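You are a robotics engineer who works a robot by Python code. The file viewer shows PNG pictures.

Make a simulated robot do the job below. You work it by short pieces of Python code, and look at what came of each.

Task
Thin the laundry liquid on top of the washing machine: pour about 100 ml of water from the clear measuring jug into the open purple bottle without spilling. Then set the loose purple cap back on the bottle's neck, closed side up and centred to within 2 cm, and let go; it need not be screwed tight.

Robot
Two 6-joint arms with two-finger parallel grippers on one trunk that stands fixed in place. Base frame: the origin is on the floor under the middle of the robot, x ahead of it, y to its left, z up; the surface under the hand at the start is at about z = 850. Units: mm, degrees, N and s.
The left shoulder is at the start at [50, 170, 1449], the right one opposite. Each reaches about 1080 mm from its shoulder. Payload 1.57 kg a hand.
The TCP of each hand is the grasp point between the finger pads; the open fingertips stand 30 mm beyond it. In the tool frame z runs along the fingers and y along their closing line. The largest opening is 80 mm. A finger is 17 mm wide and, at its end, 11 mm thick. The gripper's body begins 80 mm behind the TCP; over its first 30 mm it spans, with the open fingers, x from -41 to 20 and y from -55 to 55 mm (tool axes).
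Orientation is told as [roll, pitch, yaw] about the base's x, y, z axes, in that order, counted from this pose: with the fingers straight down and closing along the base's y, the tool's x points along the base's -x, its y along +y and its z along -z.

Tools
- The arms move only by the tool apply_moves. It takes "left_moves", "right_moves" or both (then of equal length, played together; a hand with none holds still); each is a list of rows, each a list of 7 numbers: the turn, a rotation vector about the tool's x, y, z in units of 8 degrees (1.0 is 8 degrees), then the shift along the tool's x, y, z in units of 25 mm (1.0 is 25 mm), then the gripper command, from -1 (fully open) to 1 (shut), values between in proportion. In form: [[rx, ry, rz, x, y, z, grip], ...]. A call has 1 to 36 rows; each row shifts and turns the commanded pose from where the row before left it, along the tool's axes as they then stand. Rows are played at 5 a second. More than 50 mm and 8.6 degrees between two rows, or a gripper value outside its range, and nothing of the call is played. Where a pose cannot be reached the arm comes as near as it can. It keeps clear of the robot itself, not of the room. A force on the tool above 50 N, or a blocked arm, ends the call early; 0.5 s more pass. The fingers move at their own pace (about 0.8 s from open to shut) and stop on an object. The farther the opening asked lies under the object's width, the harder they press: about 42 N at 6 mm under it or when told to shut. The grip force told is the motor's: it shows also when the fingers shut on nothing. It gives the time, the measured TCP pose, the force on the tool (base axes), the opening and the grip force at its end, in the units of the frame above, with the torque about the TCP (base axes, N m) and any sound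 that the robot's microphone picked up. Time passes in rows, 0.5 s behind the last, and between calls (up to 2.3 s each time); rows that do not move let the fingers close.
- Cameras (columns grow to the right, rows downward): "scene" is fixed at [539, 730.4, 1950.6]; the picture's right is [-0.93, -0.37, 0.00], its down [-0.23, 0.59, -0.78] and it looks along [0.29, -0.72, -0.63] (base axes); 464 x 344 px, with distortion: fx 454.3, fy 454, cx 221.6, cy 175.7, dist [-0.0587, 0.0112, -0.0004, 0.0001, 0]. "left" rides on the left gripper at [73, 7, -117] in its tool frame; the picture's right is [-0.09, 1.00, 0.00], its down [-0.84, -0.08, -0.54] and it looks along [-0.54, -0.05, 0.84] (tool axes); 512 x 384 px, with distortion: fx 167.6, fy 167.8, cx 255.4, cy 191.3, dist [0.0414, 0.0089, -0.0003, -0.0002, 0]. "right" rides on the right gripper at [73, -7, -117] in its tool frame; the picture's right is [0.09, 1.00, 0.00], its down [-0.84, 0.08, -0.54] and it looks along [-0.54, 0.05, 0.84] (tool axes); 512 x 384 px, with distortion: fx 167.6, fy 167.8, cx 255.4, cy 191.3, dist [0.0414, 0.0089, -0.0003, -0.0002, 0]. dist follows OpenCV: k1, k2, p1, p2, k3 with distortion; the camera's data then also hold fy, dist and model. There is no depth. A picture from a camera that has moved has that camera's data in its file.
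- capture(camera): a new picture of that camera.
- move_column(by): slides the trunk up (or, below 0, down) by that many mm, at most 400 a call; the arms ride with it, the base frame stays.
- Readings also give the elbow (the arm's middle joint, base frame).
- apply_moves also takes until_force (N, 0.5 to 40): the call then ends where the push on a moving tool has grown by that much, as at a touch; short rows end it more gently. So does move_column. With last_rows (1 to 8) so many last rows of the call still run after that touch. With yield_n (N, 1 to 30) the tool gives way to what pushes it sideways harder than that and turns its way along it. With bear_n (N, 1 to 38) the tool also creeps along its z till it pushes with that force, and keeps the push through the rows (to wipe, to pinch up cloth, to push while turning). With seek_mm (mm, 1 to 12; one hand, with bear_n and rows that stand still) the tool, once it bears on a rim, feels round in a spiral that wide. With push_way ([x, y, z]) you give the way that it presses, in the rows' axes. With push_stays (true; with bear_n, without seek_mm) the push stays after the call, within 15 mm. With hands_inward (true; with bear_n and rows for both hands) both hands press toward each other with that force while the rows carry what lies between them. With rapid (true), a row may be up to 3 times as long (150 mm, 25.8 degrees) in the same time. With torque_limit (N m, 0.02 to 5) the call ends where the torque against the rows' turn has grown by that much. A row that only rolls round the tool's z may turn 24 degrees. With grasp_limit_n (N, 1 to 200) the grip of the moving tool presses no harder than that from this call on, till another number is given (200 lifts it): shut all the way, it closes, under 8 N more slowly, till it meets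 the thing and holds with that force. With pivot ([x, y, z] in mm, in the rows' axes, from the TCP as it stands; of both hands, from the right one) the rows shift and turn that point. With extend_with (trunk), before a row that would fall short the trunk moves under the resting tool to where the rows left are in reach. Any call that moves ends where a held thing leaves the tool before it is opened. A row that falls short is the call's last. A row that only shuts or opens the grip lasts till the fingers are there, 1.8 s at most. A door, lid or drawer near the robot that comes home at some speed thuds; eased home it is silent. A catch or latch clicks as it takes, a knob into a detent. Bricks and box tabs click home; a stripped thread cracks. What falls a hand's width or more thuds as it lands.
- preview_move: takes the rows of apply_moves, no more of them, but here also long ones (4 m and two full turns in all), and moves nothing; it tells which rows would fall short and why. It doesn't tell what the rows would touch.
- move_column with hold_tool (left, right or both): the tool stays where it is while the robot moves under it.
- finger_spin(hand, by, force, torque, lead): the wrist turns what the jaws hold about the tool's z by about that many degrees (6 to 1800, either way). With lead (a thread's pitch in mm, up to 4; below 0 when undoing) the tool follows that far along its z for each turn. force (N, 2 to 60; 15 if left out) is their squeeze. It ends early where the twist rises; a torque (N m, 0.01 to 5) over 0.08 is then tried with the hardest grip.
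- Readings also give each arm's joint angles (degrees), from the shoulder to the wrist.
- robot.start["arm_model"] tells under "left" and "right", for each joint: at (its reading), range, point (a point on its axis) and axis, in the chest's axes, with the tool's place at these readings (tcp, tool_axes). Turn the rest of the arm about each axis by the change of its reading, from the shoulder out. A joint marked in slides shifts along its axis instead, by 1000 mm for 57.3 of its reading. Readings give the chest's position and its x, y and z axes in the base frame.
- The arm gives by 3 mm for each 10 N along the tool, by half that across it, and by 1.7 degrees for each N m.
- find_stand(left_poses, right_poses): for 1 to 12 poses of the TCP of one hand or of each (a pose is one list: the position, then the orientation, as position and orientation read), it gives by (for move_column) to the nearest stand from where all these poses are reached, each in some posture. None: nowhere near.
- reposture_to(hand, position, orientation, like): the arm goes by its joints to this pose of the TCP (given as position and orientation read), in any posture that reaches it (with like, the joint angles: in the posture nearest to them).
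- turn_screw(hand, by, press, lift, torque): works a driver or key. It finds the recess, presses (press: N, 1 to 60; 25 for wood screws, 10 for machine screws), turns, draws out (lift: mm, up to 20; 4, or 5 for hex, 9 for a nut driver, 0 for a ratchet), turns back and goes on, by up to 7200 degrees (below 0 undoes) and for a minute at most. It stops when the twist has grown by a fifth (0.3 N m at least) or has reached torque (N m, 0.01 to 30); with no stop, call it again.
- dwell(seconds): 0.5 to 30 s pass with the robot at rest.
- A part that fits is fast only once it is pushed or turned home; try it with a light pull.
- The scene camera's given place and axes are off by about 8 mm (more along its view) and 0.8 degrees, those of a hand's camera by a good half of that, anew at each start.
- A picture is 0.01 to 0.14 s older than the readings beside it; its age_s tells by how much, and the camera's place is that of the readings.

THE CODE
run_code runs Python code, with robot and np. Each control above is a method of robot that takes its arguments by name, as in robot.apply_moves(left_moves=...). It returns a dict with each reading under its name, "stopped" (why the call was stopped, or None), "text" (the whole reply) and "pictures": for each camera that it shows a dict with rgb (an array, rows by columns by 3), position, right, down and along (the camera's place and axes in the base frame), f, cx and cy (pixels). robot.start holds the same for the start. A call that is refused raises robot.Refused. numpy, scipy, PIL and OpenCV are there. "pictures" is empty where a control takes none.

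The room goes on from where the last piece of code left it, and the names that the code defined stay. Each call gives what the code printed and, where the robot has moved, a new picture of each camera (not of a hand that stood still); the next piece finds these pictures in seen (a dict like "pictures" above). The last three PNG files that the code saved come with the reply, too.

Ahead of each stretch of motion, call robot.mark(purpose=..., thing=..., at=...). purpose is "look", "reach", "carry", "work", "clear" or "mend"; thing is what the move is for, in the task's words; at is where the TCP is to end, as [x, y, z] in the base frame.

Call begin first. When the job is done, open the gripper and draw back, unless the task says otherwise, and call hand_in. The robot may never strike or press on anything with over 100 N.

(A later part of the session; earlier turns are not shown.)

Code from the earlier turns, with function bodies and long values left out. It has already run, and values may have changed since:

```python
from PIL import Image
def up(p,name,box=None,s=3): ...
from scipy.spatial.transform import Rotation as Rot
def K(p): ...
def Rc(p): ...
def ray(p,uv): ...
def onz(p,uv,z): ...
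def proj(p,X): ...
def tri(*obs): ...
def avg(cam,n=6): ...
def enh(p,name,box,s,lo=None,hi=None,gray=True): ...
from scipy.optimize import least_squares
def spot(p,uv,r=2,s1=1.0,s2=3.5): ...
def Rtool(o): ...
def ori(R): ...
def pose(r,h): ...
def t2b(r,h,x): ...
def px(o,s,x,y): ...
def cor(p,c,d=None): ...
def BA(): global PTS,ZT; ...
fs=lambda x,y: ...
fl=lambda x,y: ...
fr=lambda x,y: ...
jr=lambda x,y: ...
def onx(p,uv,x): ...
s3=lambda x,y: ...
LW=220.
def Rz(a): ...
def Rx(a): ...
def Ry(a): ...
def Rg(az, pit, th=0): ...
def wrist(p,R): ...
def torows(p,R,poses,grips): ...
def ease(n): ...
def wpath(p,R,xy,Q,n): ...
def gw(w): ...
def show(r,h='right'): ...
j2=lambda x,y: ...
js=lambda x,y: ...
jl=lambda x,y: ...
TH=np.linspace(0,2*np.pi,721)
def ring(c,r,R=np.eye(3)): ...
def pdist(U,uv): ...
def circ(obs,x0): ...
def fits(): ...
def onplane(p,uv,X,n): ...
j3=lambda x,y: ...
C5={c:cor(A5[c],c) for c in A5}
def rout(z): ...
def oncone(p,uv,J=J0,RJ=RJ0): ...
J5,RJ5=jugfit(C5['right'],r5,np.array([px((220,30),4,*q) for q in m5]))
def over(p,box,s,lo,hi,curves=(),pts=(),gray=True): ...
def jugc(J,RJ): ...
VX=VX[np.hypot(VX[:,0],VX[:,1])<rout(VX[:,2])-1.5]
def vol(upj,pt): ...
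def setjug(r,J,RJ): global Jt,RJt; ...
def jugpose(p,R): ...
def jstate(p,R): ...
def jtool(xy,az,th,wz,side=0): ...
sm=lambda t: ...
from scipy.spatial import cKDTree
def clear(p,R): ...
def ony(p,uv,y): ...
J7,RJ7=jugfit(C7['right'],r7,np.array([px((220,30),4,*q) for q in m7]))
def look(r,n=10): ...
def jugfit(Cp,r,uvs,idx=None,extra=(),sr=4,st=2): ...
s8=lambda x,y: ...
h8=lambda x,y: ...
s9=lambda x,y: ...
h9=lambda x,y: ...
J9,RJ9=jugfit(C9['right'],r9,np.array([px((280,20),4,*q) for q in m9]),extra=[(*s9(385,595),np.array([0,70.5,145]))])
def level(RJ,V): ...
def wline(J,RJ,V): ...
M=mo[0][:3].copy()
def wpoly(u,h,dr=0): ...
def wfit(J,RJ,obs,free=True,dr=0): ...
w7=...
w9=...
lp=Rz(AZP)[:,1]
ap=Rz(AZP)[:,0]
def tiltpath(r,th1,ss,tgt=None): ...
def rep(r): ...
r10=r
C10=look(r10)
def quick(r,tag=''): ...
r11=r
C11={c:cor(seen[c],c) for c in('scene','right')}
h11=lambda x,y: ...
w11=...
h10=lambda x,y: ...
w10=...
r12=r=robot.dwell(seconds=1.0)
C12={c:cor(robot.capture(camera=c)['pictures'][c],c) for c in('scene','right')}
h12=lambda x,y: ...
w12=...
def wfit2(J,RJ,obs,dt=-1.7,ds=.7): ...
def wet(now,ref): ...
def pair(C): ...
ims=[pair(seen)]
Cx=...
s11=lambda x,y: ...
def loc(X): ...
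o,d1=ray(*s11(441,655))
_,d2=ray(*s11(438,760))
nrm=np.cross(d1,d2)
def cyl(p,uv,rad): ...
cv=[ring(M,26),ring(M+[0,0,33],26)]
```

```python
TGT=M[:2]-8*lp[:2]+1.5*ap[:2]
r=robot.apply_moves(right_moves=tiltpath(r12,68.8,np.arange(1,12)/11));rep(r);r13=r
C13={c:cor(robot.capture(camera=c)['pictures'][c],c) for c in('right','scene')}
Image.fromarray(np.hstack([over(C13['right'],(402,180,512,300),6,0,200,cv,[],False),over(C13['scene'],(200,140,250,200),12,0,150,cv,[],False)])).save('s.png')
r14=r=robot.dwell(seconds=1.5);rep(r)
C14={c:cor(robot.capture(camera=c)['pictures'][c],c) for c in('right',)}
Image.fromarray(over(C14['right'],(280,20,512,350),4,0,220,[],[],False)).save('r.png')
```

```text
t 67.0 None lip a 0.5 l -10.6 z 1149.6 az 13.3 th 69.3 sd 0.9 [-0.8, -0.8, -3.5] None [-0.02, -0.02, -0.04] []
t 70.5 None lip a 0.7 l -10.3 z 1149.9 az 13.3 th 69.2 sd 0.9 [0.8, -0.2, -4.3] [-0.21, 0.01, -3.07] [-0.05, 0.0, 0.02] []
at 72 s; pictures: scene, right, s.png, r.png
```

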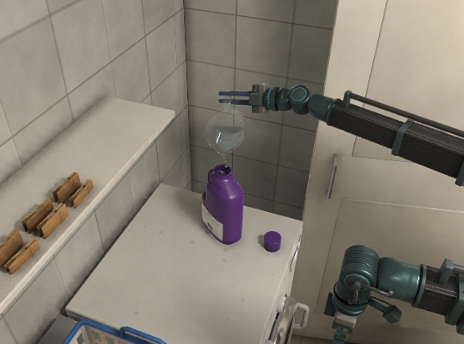

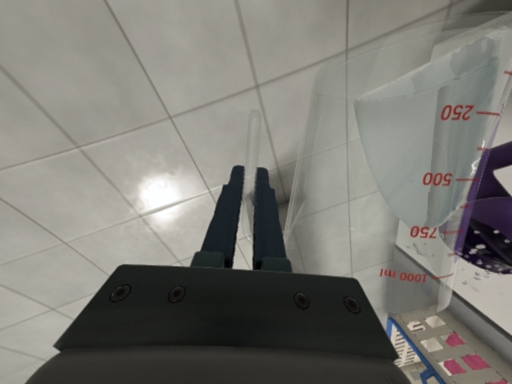

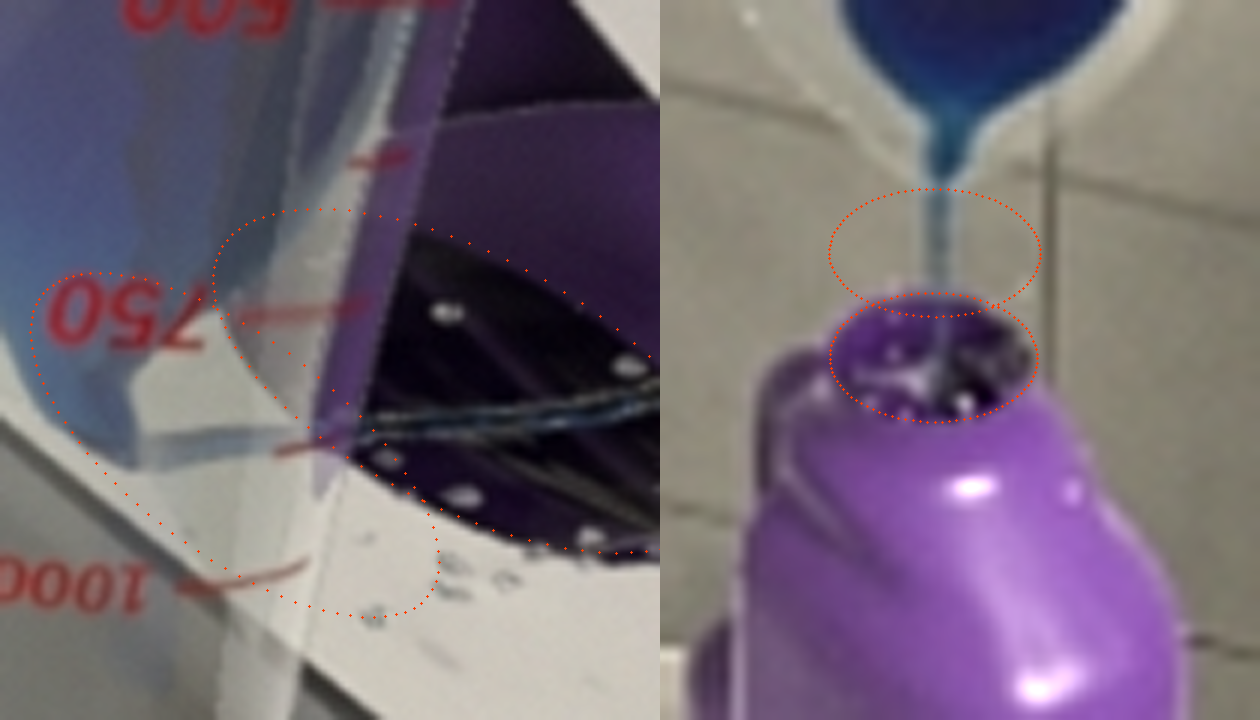

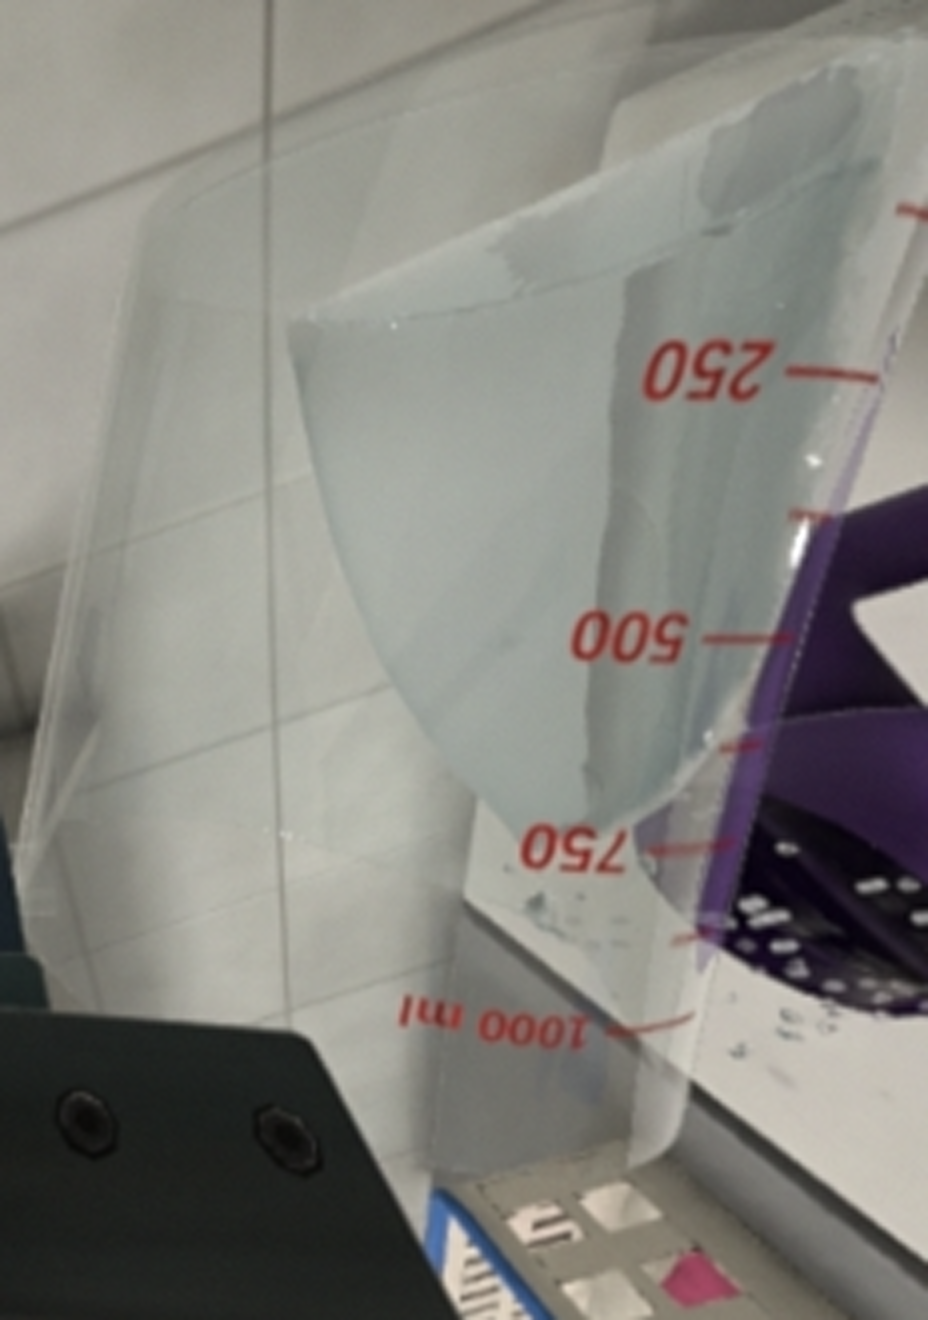

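```python
h14=lambda x,y:(C14['right'],px((280,20),4,x,y))
w14=[h14(*q) for q in[(289,345),(310,450),(347,580),(405,705),(475,797),(680,785),(730,712),(795,560),(835,400),(860,270),(895,110),(500,215),(700,122)]]
JR=jugpose(*pose(r14,'right'));V=wfit2(*JR,w14);print(V,wfit(*JR,w14,True,-1.0))
if V[0]<=160:
    r=robot.apply_moves(right_moves=tiltpath(r14,53,ease(7))+[[0,0,0,0,0,0,1]]*8);rep(r);r15=r
    C15=look(r15,3)
```

```text
(168, 'head 4.5', array([ 0.2,  0.5,  1. ,  0.7,  0.6,  0.1,  0.5,  1.6,  1. ,  0.6,  2.5,
       -3.5, -4.4])) (163, array([-7.3, -1. , -0.1]), array([ 0.8,  0.7,  0.7, -0.2, -0.9,  0.5,  1. ,  1.5,  0.1, -1.2, -0.6,
       -2.6, -3. ]))
at 72 s; pictures: none, as the robot has not moved
```

```python
C14b={c:cor(robot.capture(camera=c)['pictures'][c],c) for c in('right',)}
Image.fromarray(over(C14b['right'],(280,20,512,350),4,0,220,[],[],False)).save('l.png')
r=robot.apply_moves(right_moves=tiltpath(r14,53,ease(8),M[:2]-7*lp[:2])+[[0,0,0,0,0,0,1]]*10);rep(r);r15=r
C15=look(r15,2)
```

```text
t 79.7 None lip a 0.3 l -5.8 z 1173.9 az 12.9 th 52.7 sd 1.0 [0.5, 0.6, -3.5] [0.12, 0.1, -3.16] [-0.1, -0.06, 0.0] []
at 80 s; pictures: scene, right, l.png, r.png, s.png
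```

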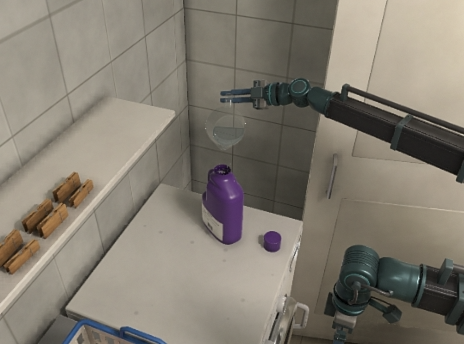

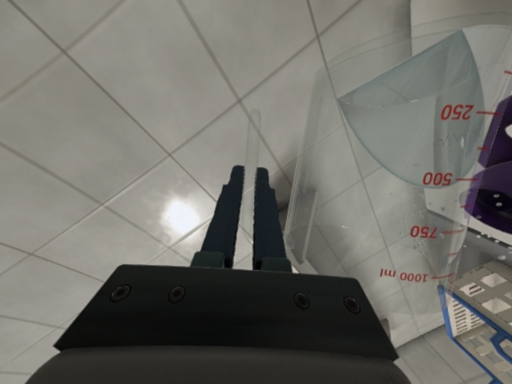

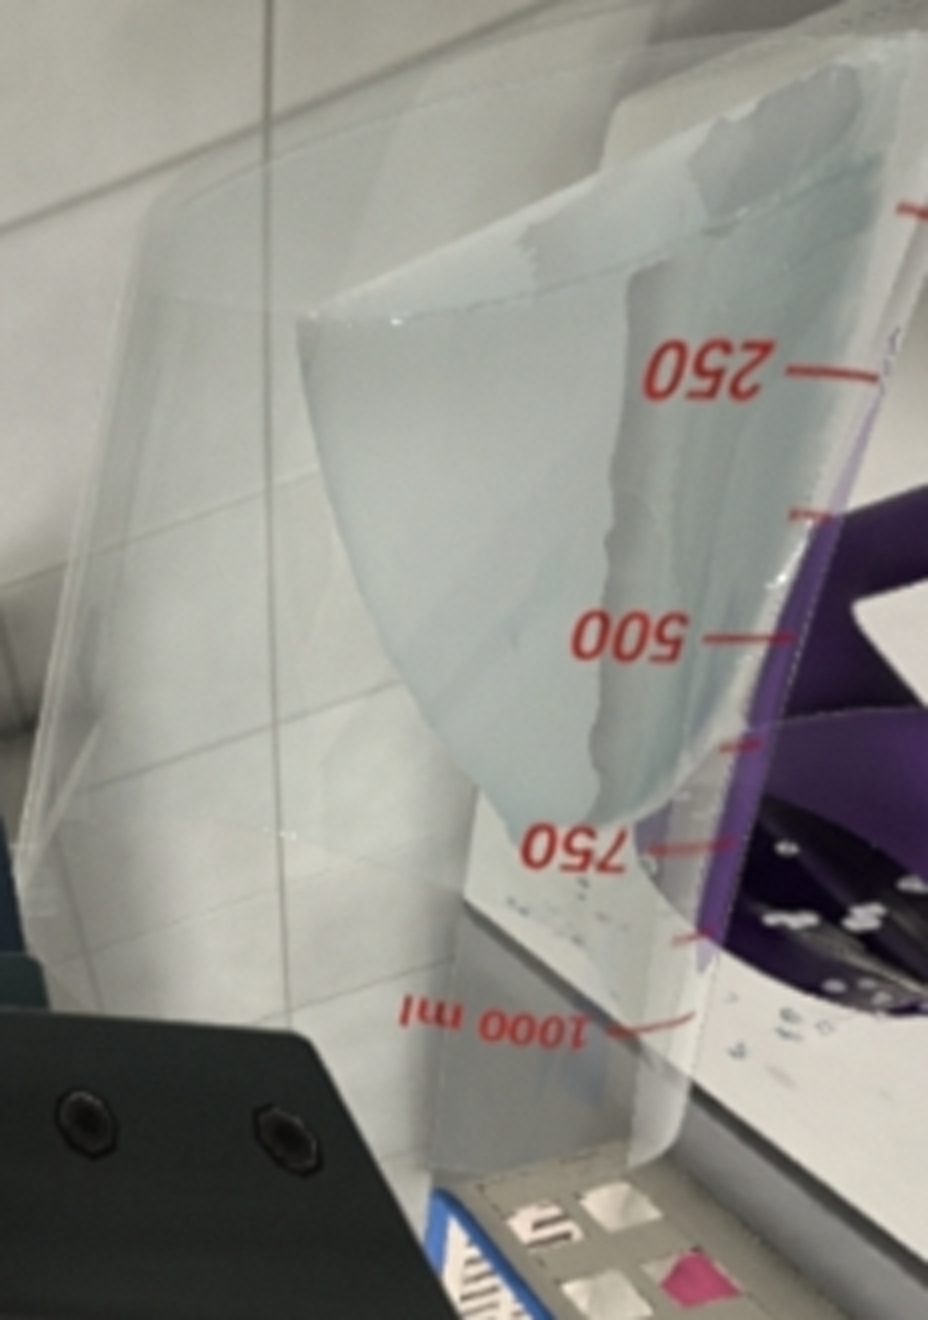

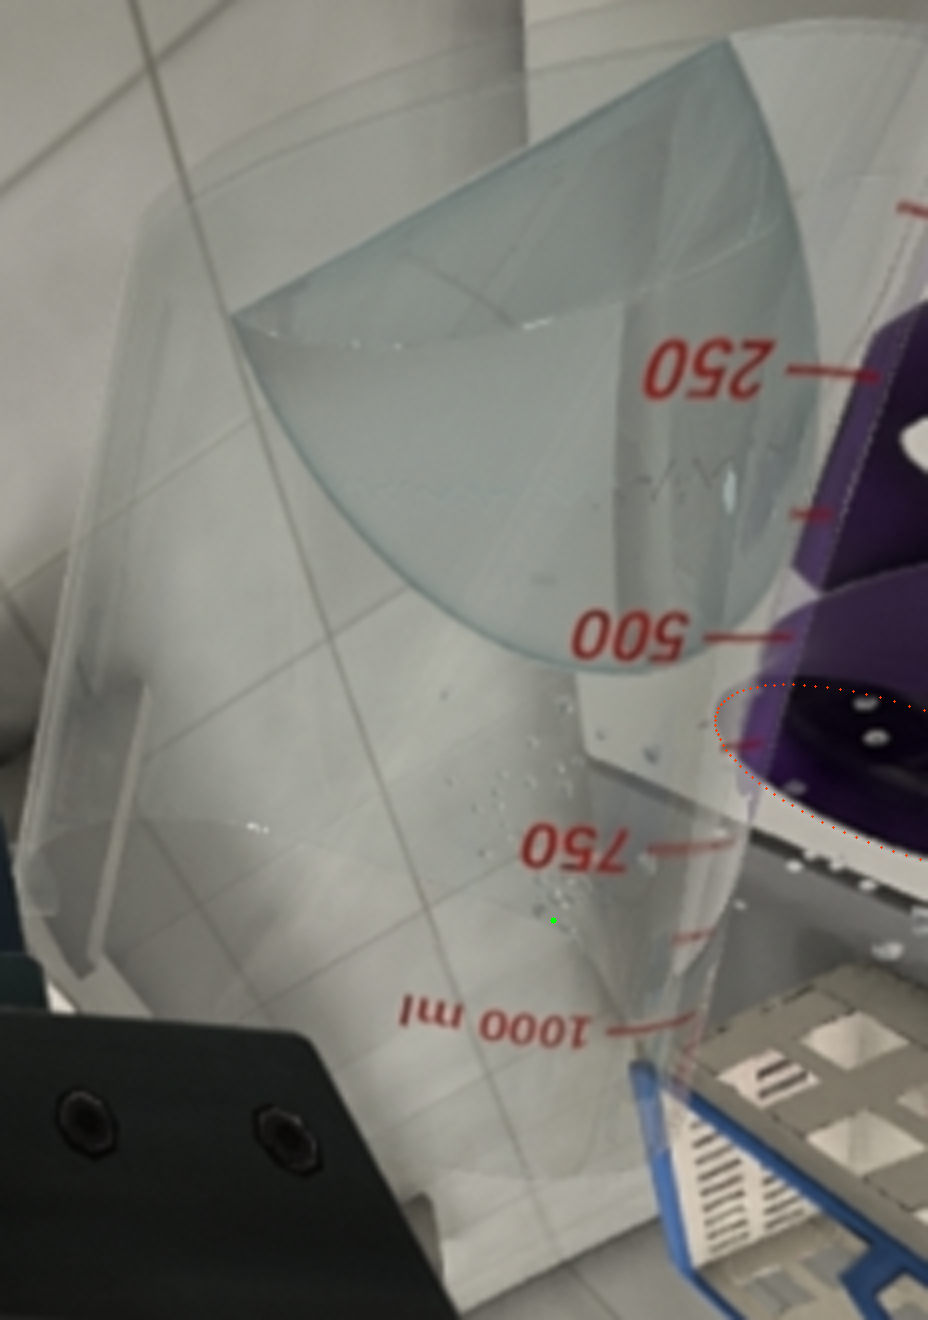

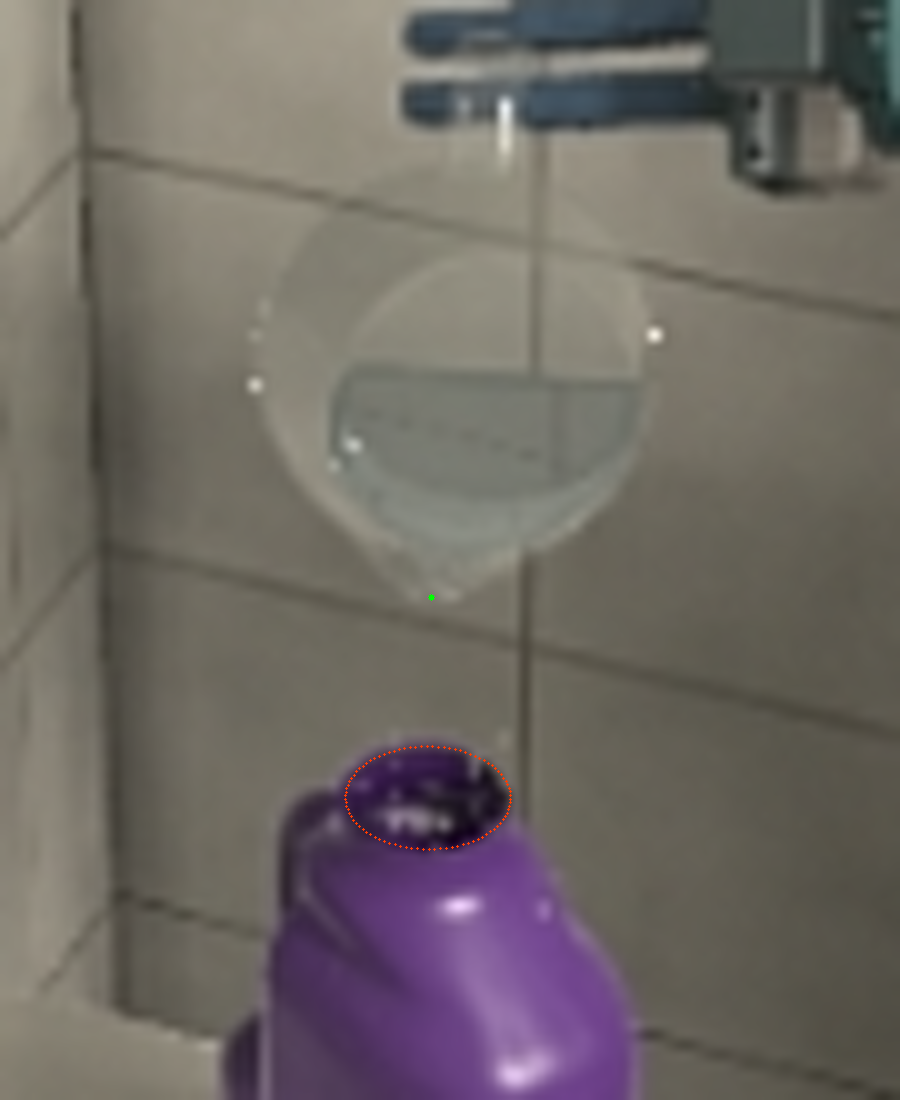

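```python
m15=[(787,369),(704,637),(646,852),(607,1031),(647,369),(576,646),(524,845),(403,1007)]
s15=lambda x,y:(C15['scene'],px((180,90),10,x,y)); h15=lambda x,y:(C15['right'],px((280,20),4,x,y))
J15,RJ15=jugfit(C15['right'],r15,np.array([px((280,20),4,*q) for q in m15]),extra=[(*s15(432,603),np.array([0,70.5,145]))])
w15=[h15(*q) for q in[(237,335),(280,435),(345,530),(420,598),(520,655),(630,674),(730,635),(790,520),(820,400),(812,280),(775,130),(740,55),(400,217),(600,103)]]+[s15(400,368),s15(600,378)]
print(wfit(J15,RJ15,w15,True,0),wfit(J15,RJ15,w15,False,0),wfit(J15,RJ15,w15,True,-1),wfit2(J15,RJ15,w15),sep='\n')
h14b=lambda x,y:(C14b['right'],px((280,20),4,x,y))
for qa,qb in [((787,848),(876,738)),((738,1051),(887,950)),((791,1015),(868,884)),((790,1033),(920,915))]:
    X,e=tri(h14b(*qa),h15(*qb));print(loc(X),e)
```

```text
fit [-1.65  2.11 -4.77 -1.15 -1.42  1.4 ] 3.02
(172, array([-4.9, -2.2,  1. ]), array([ -1.3,   0.8,   2. ,   1.4,   0.4,  -1.6,  -5.2, -10.1,  -5.9,
        -3.4,   0.6,   1.7,  -1. ,  -0.7,  -1.3,  -1.2]))
(179, array([-3.9, -0. ,  0. ]), array([-1.4, -0.6, -1. , -3. , -5.5, -7.8, -8.6, -9.9, -5.7, -4.5, -3.2,
       -3.8, -0.1,  1.1, -1.2, -0.7]))
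(172, array([-4.8, -1.6, -0.2]), array([-1.1,  0.6,  1.4,  0.7, -0. , -0.9, -2.6, -6.8, -3.5, -2.1,  0.6,
        1. , -0.4,  0.7, -1.4, -0.8]))
(169, 'head -26.8', array([-0.2,  1.6,  2.6,  2. ,  1.2, -0.1, -2.4, -6.8, -3.2, -1.4,  1.6,
        2.2, -0.3,  0.5, -1.1, -0.8]))
[  -3.5  -13.4 1103.8] [0.3, 0.3]
[  -9.2   33.2 1122.4] [0.1, 0.1]
[ -12.4   15.1 1120.3] [3.8, 3.8]
[  -9.9   28.7 1113.8] [1.2, 1.2]
at 80 s; pictures: none, as the robot has not moved
```

```python
r16=r=robot.dwell(seconds=8);rep(r)
C16={'scene':cor(avg('scene',3),'scene'),'right':cor(avg('right',10),'right')}
cv16,pt=jugc(J15,RJ15)
cv16+=[ring(J15+RJ15@[0,0,4.5],48.7,RJ15)]
Image.fromarray(over(C16['right'],(280,0,512,340),4,90,185,cv16,pt,False)).save('r.png')
cv5,pt=jugc(J5,RJ5);cv5+=[ring(J5+RJ5@[0,0,4.5],48.7,RJ5),wline(J5,RJ5,250)]
Image.fromarray(over(C5['right'],(280,0,512,340),4,70,170,cv5,pt,False)).save('l.png')
Image.fromarray(over(C16['scene'],(195,100,255,160),16,70,160,cv16+[wline(J15,RJ15,150)],[],False)).save('s.png')
```

```text
t 87.7 None lip a 0.3 l -5.8 z 1173.9 az 12.9 th 52.7 sd 1.0 [-1.1, 0.1, -3.5] [0.04, -0.01, -3.09] [-0.11, -0.04, -0.02] []
at 88 s; pictures: scene, r.png, l.png, s.png
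```

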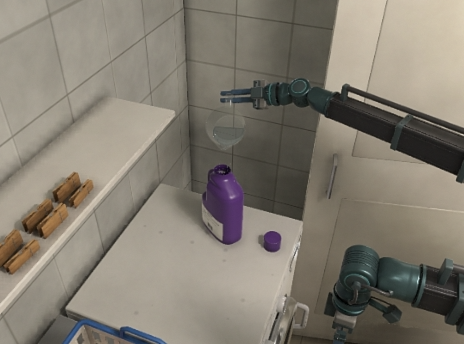

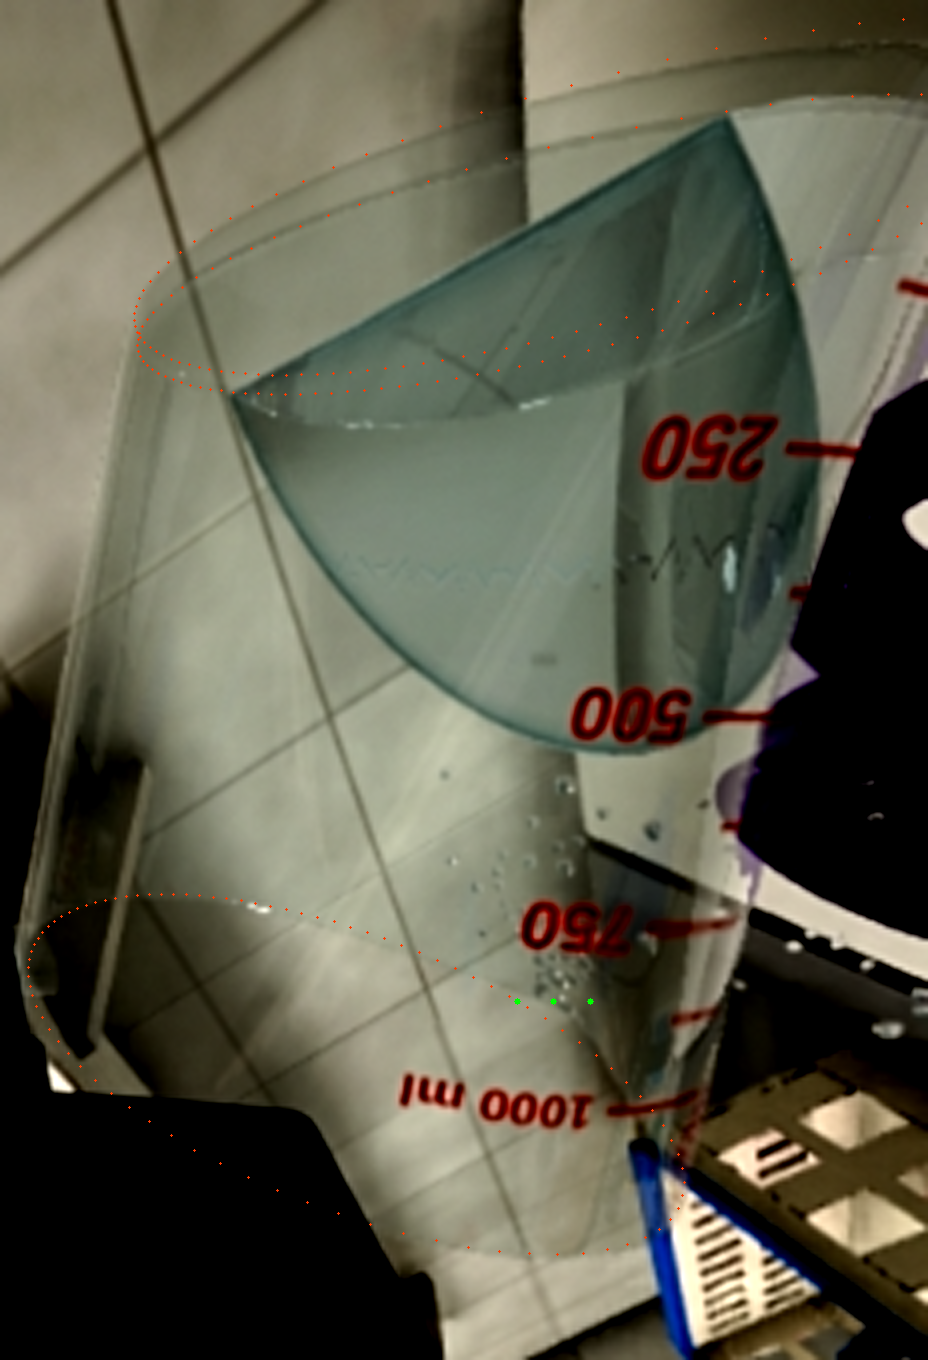

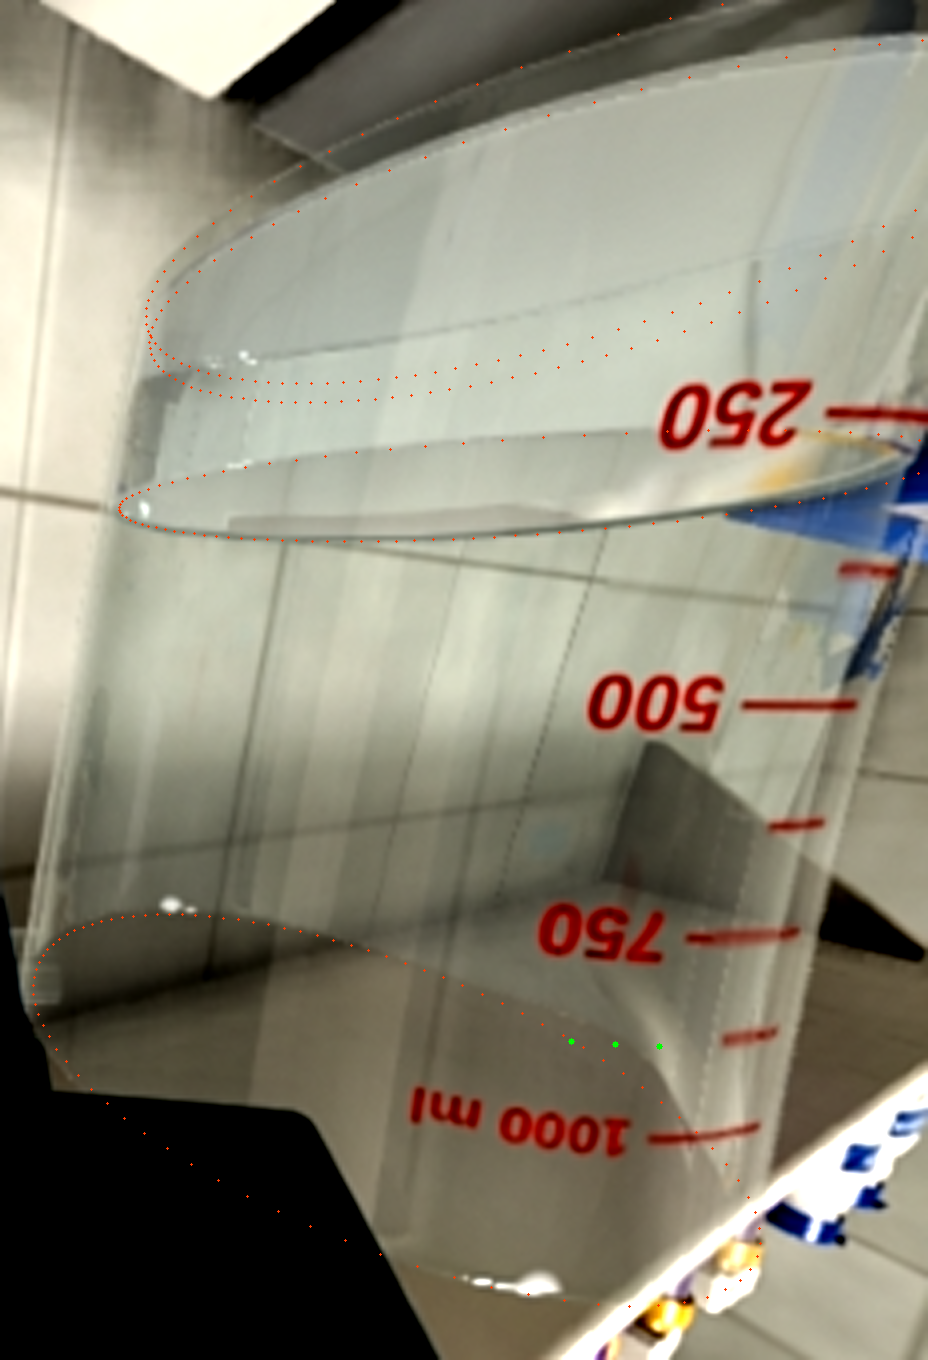

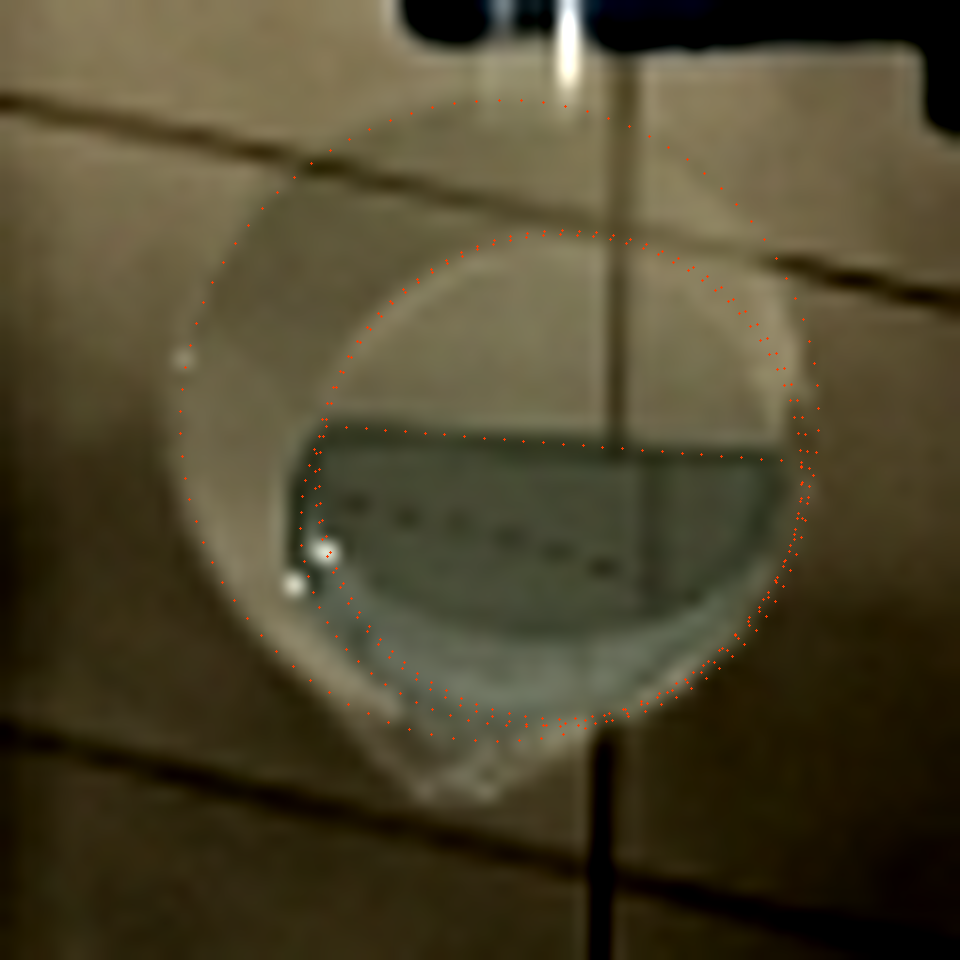

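```python
def conehit(o,d,r0,sl=8.3/145):
    A=d[0]**2+d[1]**2-(sl*d[2])**2;rr=r0+sl*o[2];B=o[0]*d[0]+o[1]*d[1]-rr*sl*d[2];Cc=o[0]**2+o[1]**2-rr**2;D=B*B-A*Cc
    return ((-B-np.sqrt(D))/A,(-B+np.sqrt(D))/A) if D>0 else None
def refr(d,X,eta):
    n=np.array([X[0],X[1],0])/np.hypot(X[0],X[1]);n[2]=-8.3/145;n/=np.linalg.norm(n);c=-d@n;return eta*d+(eta*c-np.sqrt(max(0,1-eta*eta*(1-c*c))))*n
def trace(J,RJ,p,uv,near,t=1.8):
    o,d=ray(p,uv);o=RJ.T@(o-J);d=RJ.T@d
    X=o+d*conehit(o,d,50)[0];d=refr(d,X,1/1.5);X=X+d*conehit(X,d,50-t)[0]
    if near:return X
    d=refr(d,X,1.5);Y=X+d*conehit(X,d,50-t)[1]
    if Y[2]<4.5:Y=X+d*(4.5-X[2])/d[2]
    return Y
def report(J,RJ,obs,nearidx):
    Xs=np.array([trace(J,RJ,p,uv,i in nearidx) for i,(p,uv) in enumerate(obs)])
    print([ (X.round(0).tolist(),round(vol(RJ[2],X))) for X in Xs])
    Y=Xs[Xs[:,2]>4.6];c=Y.mean(0);u=np.linalg.svd(Y-c)[2][2];u*=np.sign(u[2]);print('free plane',vol(u,c),np.degrees(np.arccos(u@RJ[2])).round(1),((Y-c)@u).round(1))
report(J15,RJ15,w15[:14],{8,9,10,11})
report(J9,RJ9,w9[:13],{7,8,9,10,11})
h5=lambda x,y:(C5['right'],px((280,0),4,x,y))
report(J5,RJ5,[h5(*q) for q in[(160,531),(300,541),(450,538),(600,526),(750,507),(850,483),(200,472),(350,450),(500,438),(640,429),(820,433)]],{6,7,8,9,10})
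```

```text
[([48.0, -5.0, 10.0], 173), ([49.0, 11.0, 32.0], 178), ([42.0, 30.0, 56.0], 175), ([29.0, 43.0, 72.0], 163), ([10.0, 52.0, 82.0], 155), ([-12.0, 52.0, 81.0], 152), ([-29.0, 44.0, 71.0], 147), ([-33.0, 39.0, 52.0], 95), ([-50.0, 8.0, 39.0], 227), ([-50.0, 2.0, 27.0], 206), ([-48.0, -7.0, 14.0], 193), ([-47.0, -12.0, 7.0], 192), ([-5.0, -11.0, 4.0], 175), ([-35.0, -13.0, 4.0], 184)]
free plane 173.263 3.6 [-2.2  0.1  1.5  1.5  1.3  0.8 -0.7 -9.1  5.3  2.3 -0.1 -0.7]
[([45.0, -17.0, 8.0], 264), ([50.0, 4.0, 36.0], 270), ([44.0, 27.0, 64.0], 248), ([27.0, 46.0, 90.0], 244), ([3.0, 54.0, 100.0], 234), ([-19.0, 50.0, 95.0], 226), ([-32.0, 42.0, 83.0], 219), ([-51.0, 10.0, 57.0], 323), ([-51.0, 1.0, 41.0], 289), ([-49.0, -9.0, 28.0], 288), ([-45.0, -19.0, 13.0], 284), ([-42.0, -24.0, 7.0], 283), ([-12.0, -20.0, 4.0], 249)]
free plane 263.177 2.7 [-1.   1.   0.4  1.  -0.  -1.5 -3.   4.4  0.8  0.  -0.9 -1.3]
[([41.0, -30.0, 36.0], 257), ([49.0, 11.0, 36.0], 251), ([34.0, 37.0, 37.0], 249), ([13.0, 49.0, 37.0], 246), ([-10.0, 49.0, 37.0], 246), ([-25.0, 44.0, 37.0], 242), ([-18.0, -47.0, 36.0], 247), ([-36.0, -35.0, 36.0], 247), ([-44.0, -24.0, 37.0], 249), ([-49.0, -13.0, 37.0], 248), ([-50.0, 3.0, 38.0], 254)]
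free plane 249.315 0.6 [ 0.4  0.  -0.  -0.1  0.  -0.5 -0.6 -0.3  0.   0.1  0.9]
at 88 s; pictures: none, as the robot has not moved
```

```python
p,R=pose(r16,'right');wz=wrist(p,R)[2];L,az,th,sd=jstate(p,R);tg=M[:2]-6*lp[:2]+1*ap[:2]
upp=[jtool(L[:2]+(tg-L[:2])*s,az,th+(70.4-th)*s,wz,sd) for s in ease(12)]
dn=[jtool(tg,az,70.4+(53-70.4)*s,wz,sd) for s in ease(8)]
rows=torows(p,R,upp+[upp[-1]]*4+dn+[dn[-1]]*12,1)
r=robot.apply_moves(right_moves=rows);rep(r);r17=r
C17=look(r17,3);wet(C17['scene'],C10['scene'])
```

```text
t 95.0 None lip a -0.3 l -4.3 z 1173.7 az 12.8 th 53.1 sd 1.0 [-0.1, 0.2, -3.1] [0.13, 0.12, -2.92] [-0.09, -0.04, -0.03] []
at 95 s; pictures: scene, r.png, s.png, d.png
```

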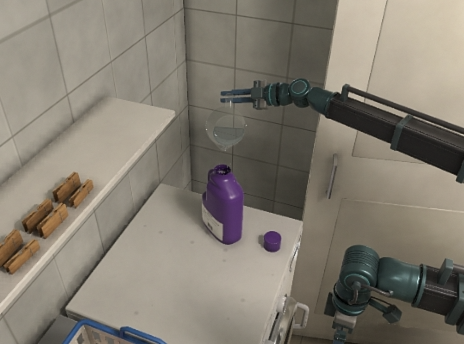

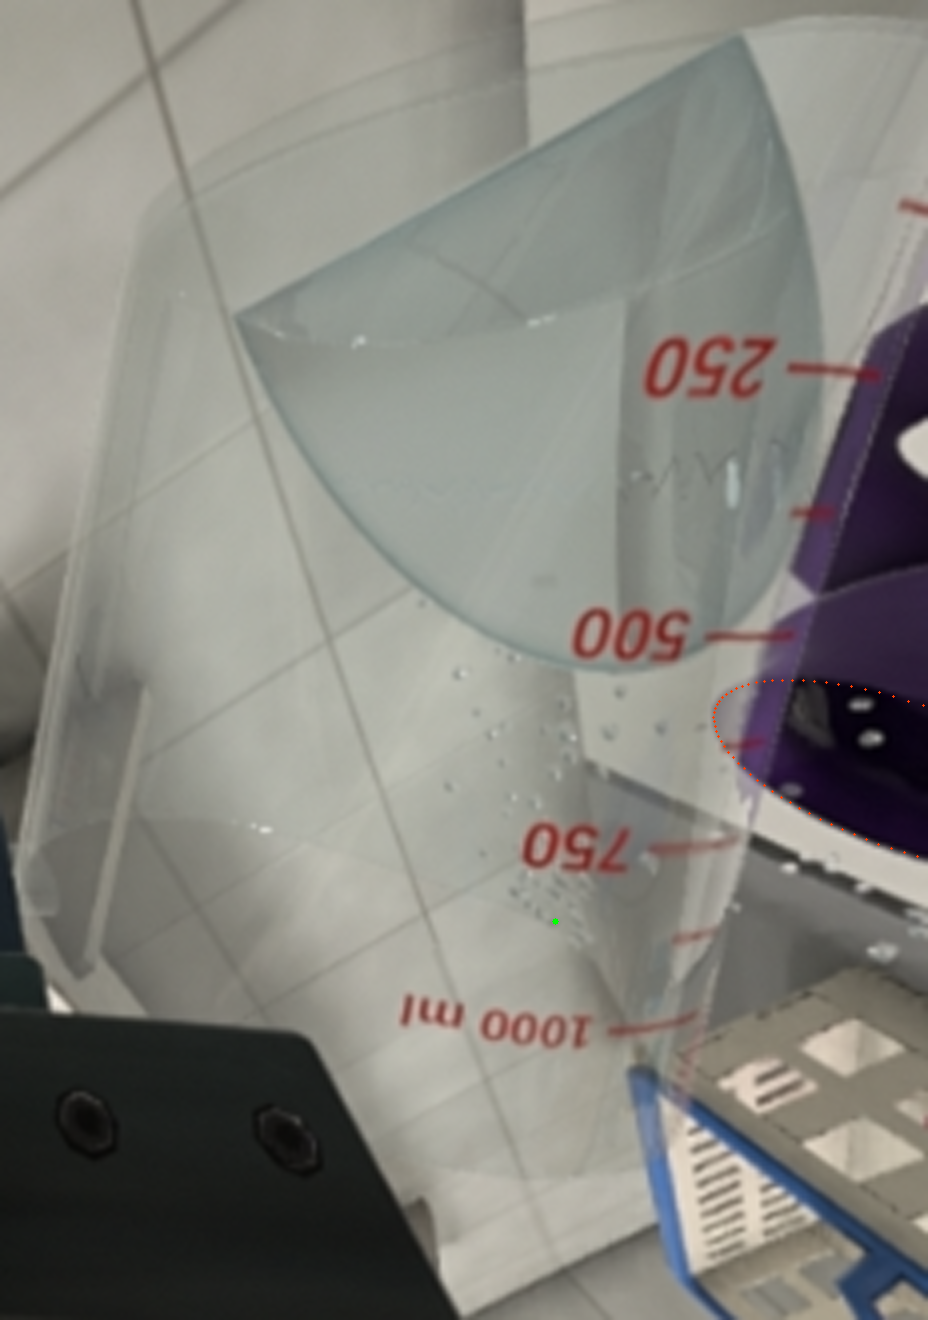

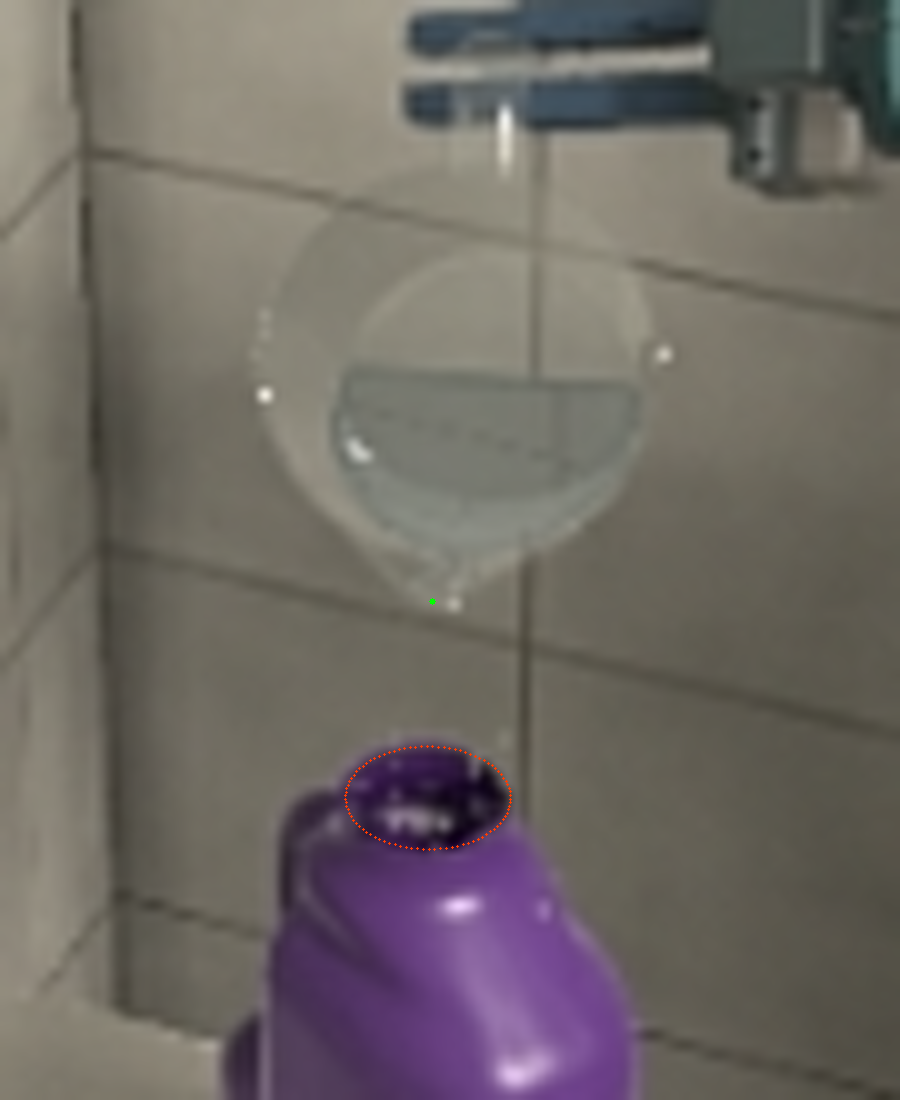

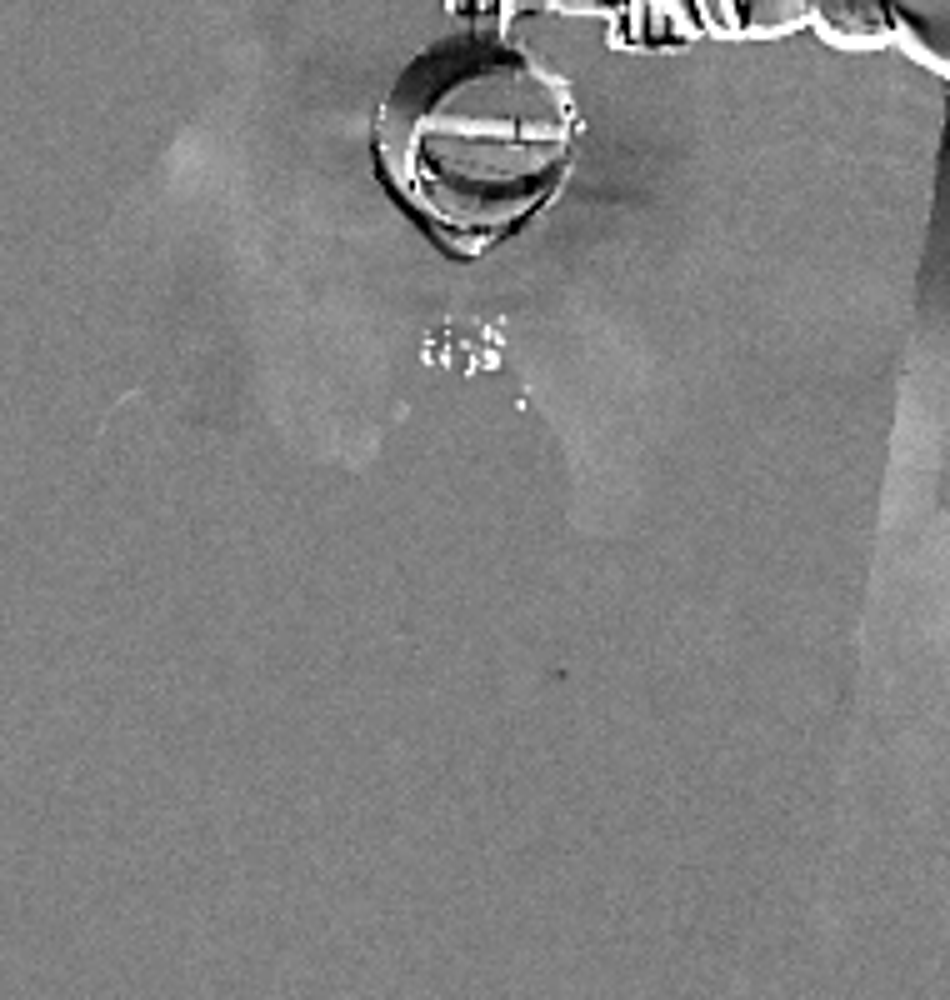

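```python
h17=lambda x,y:(C17['right'],px((280,20),4,x,y));s17=lambda x,y:(C17['scene'],px((180,90),10,x,y))
m17=[(788,367),(705,636),(648,850),(609,1030),(648,367),(577,645),(526,844),(405,1006)]
J17,RJ17=jugfit(C17['right'],r17,np.array([px((280,20),4,*q) for q in m17]),extra=[(*s17(434,607),np.array([0,70.5,145]))])
setjug(r17,J17,RJ17)
BP=np.vstack([ring([M[0],M[1],z],32)[::10] for z in(1100,1120,1140)]+[(np.c_[k*85*np.cos(TH),k*50*np.sin(TH),0*TH]@Rz(-45).T+[M[0],M[1],1070])[::10] for k in(.5,.75,1)]);BT=cKDTree(BP)
def backpath(p,R,n=18):
    w0=wrist(p,R);L,az,th,sd=jstate(p,R);_,QE=jtool([0,0],26,0,0,0);wE=np.array([*(np.array([960,-45])-LW*QE[:2,2]),w0[2]]);out=[]
    for s in ease(n):
        _,Q=jtool([0,0],az+(26-az)*s,th*(1-s),0,sd*(1-s));out.append((w0+(wE-w0)*s+LW*Q[:,2],Q))
    return out
p,R=pose(r17,'right')
for dz in(40,50,60,70,80,90):
    c=min(clear(*q) for q in backpath(p+[0,0,dz],R,40));print(dz,round(c))
    if c>20:break
robot.mark(purpose='carry',thing='clear measuring jug',at=[1083,-3,940])
r=robot.move_column(by=dz);p,R=pose(r,'right');rows=torows(p,R,backpath(p,R),1);pv=robot.preview_move(right_moves=rows)['text'];print(pv)
if 'every row' in pv:
    r=robot.apply_moves(right_moves=rows);show(r)
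    if r['stopped'] is None:
        J,RJ=jugpose(*pose(r,'right'));print(J,t2b(r,'right',[0,-16,30]))
        r=robot.move_column(by=float(round(880-J[2])));show(r);r18=r
        C18={'scene':cor(avg('scene',3),'scene'),'right':cor(avg('right',8),'right')}
        J,RJ=jugpose(*pose(r,'right'));print(J,RJ[:,2])
        Image.fromarray(over(C18['right'],(280,0,512,340),4,70,200,jugc(J,RJ)[0]+[wline(J,RJ,150)],[],False)).save('r.png')
```

```text
fit [-1.72  1.88 -4.9  -0.76 -1.05  1.95] 3.28
40 1
50 9
60 19
70 29
every row is in reach
stopped None t 101.1 {'position': [956.3, -43.6, 1324.6], 'orientation': [10.8, -71.4, 20.6], 'force': [-0.5, 0.4, -2.9], 'torque': [-0.25, -0.13, -0.01], 'width': 9.5, 'finger_force': 42.2, 'joint angles': [-1.2, 0.0, 8.9, 10.0, 57.3, -35.3, -58.8], 'elbow': [680.4, -155.3, 1393.3], "joints allow a turn about the tool's z of": [230.0, -110.0]} chest [1.8, 0.9, 1394.3] []
[ 912.61215314   43.03467304 1237.19514138] [ 988.65531919  -42.22317276 1314.24443787]
stopped None t 105.5 {'position': [956.9, -45.1, 967.3], 'orientation': [10.4, -71.4, 20.8], 'force': [-0.5, 0.4, -3.4], 'torque': [-0.24, -0.14, 0.01], 'width': 9.5, 'finger_force': 42.9, 'joint angles': [-1.1, 0.0, 8.9, 10.0, 57.2, -35.3, -58.8], 'elbow': [677.9, -160.2, 1042.5]} chest [2.3, -0.7, 1037.3] []
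[913.55178347  41.48842286 879.68047594] [0.00158721 0.00158328 0.99999749]
at 106 s; pictures: scene, right, left, r.png
```

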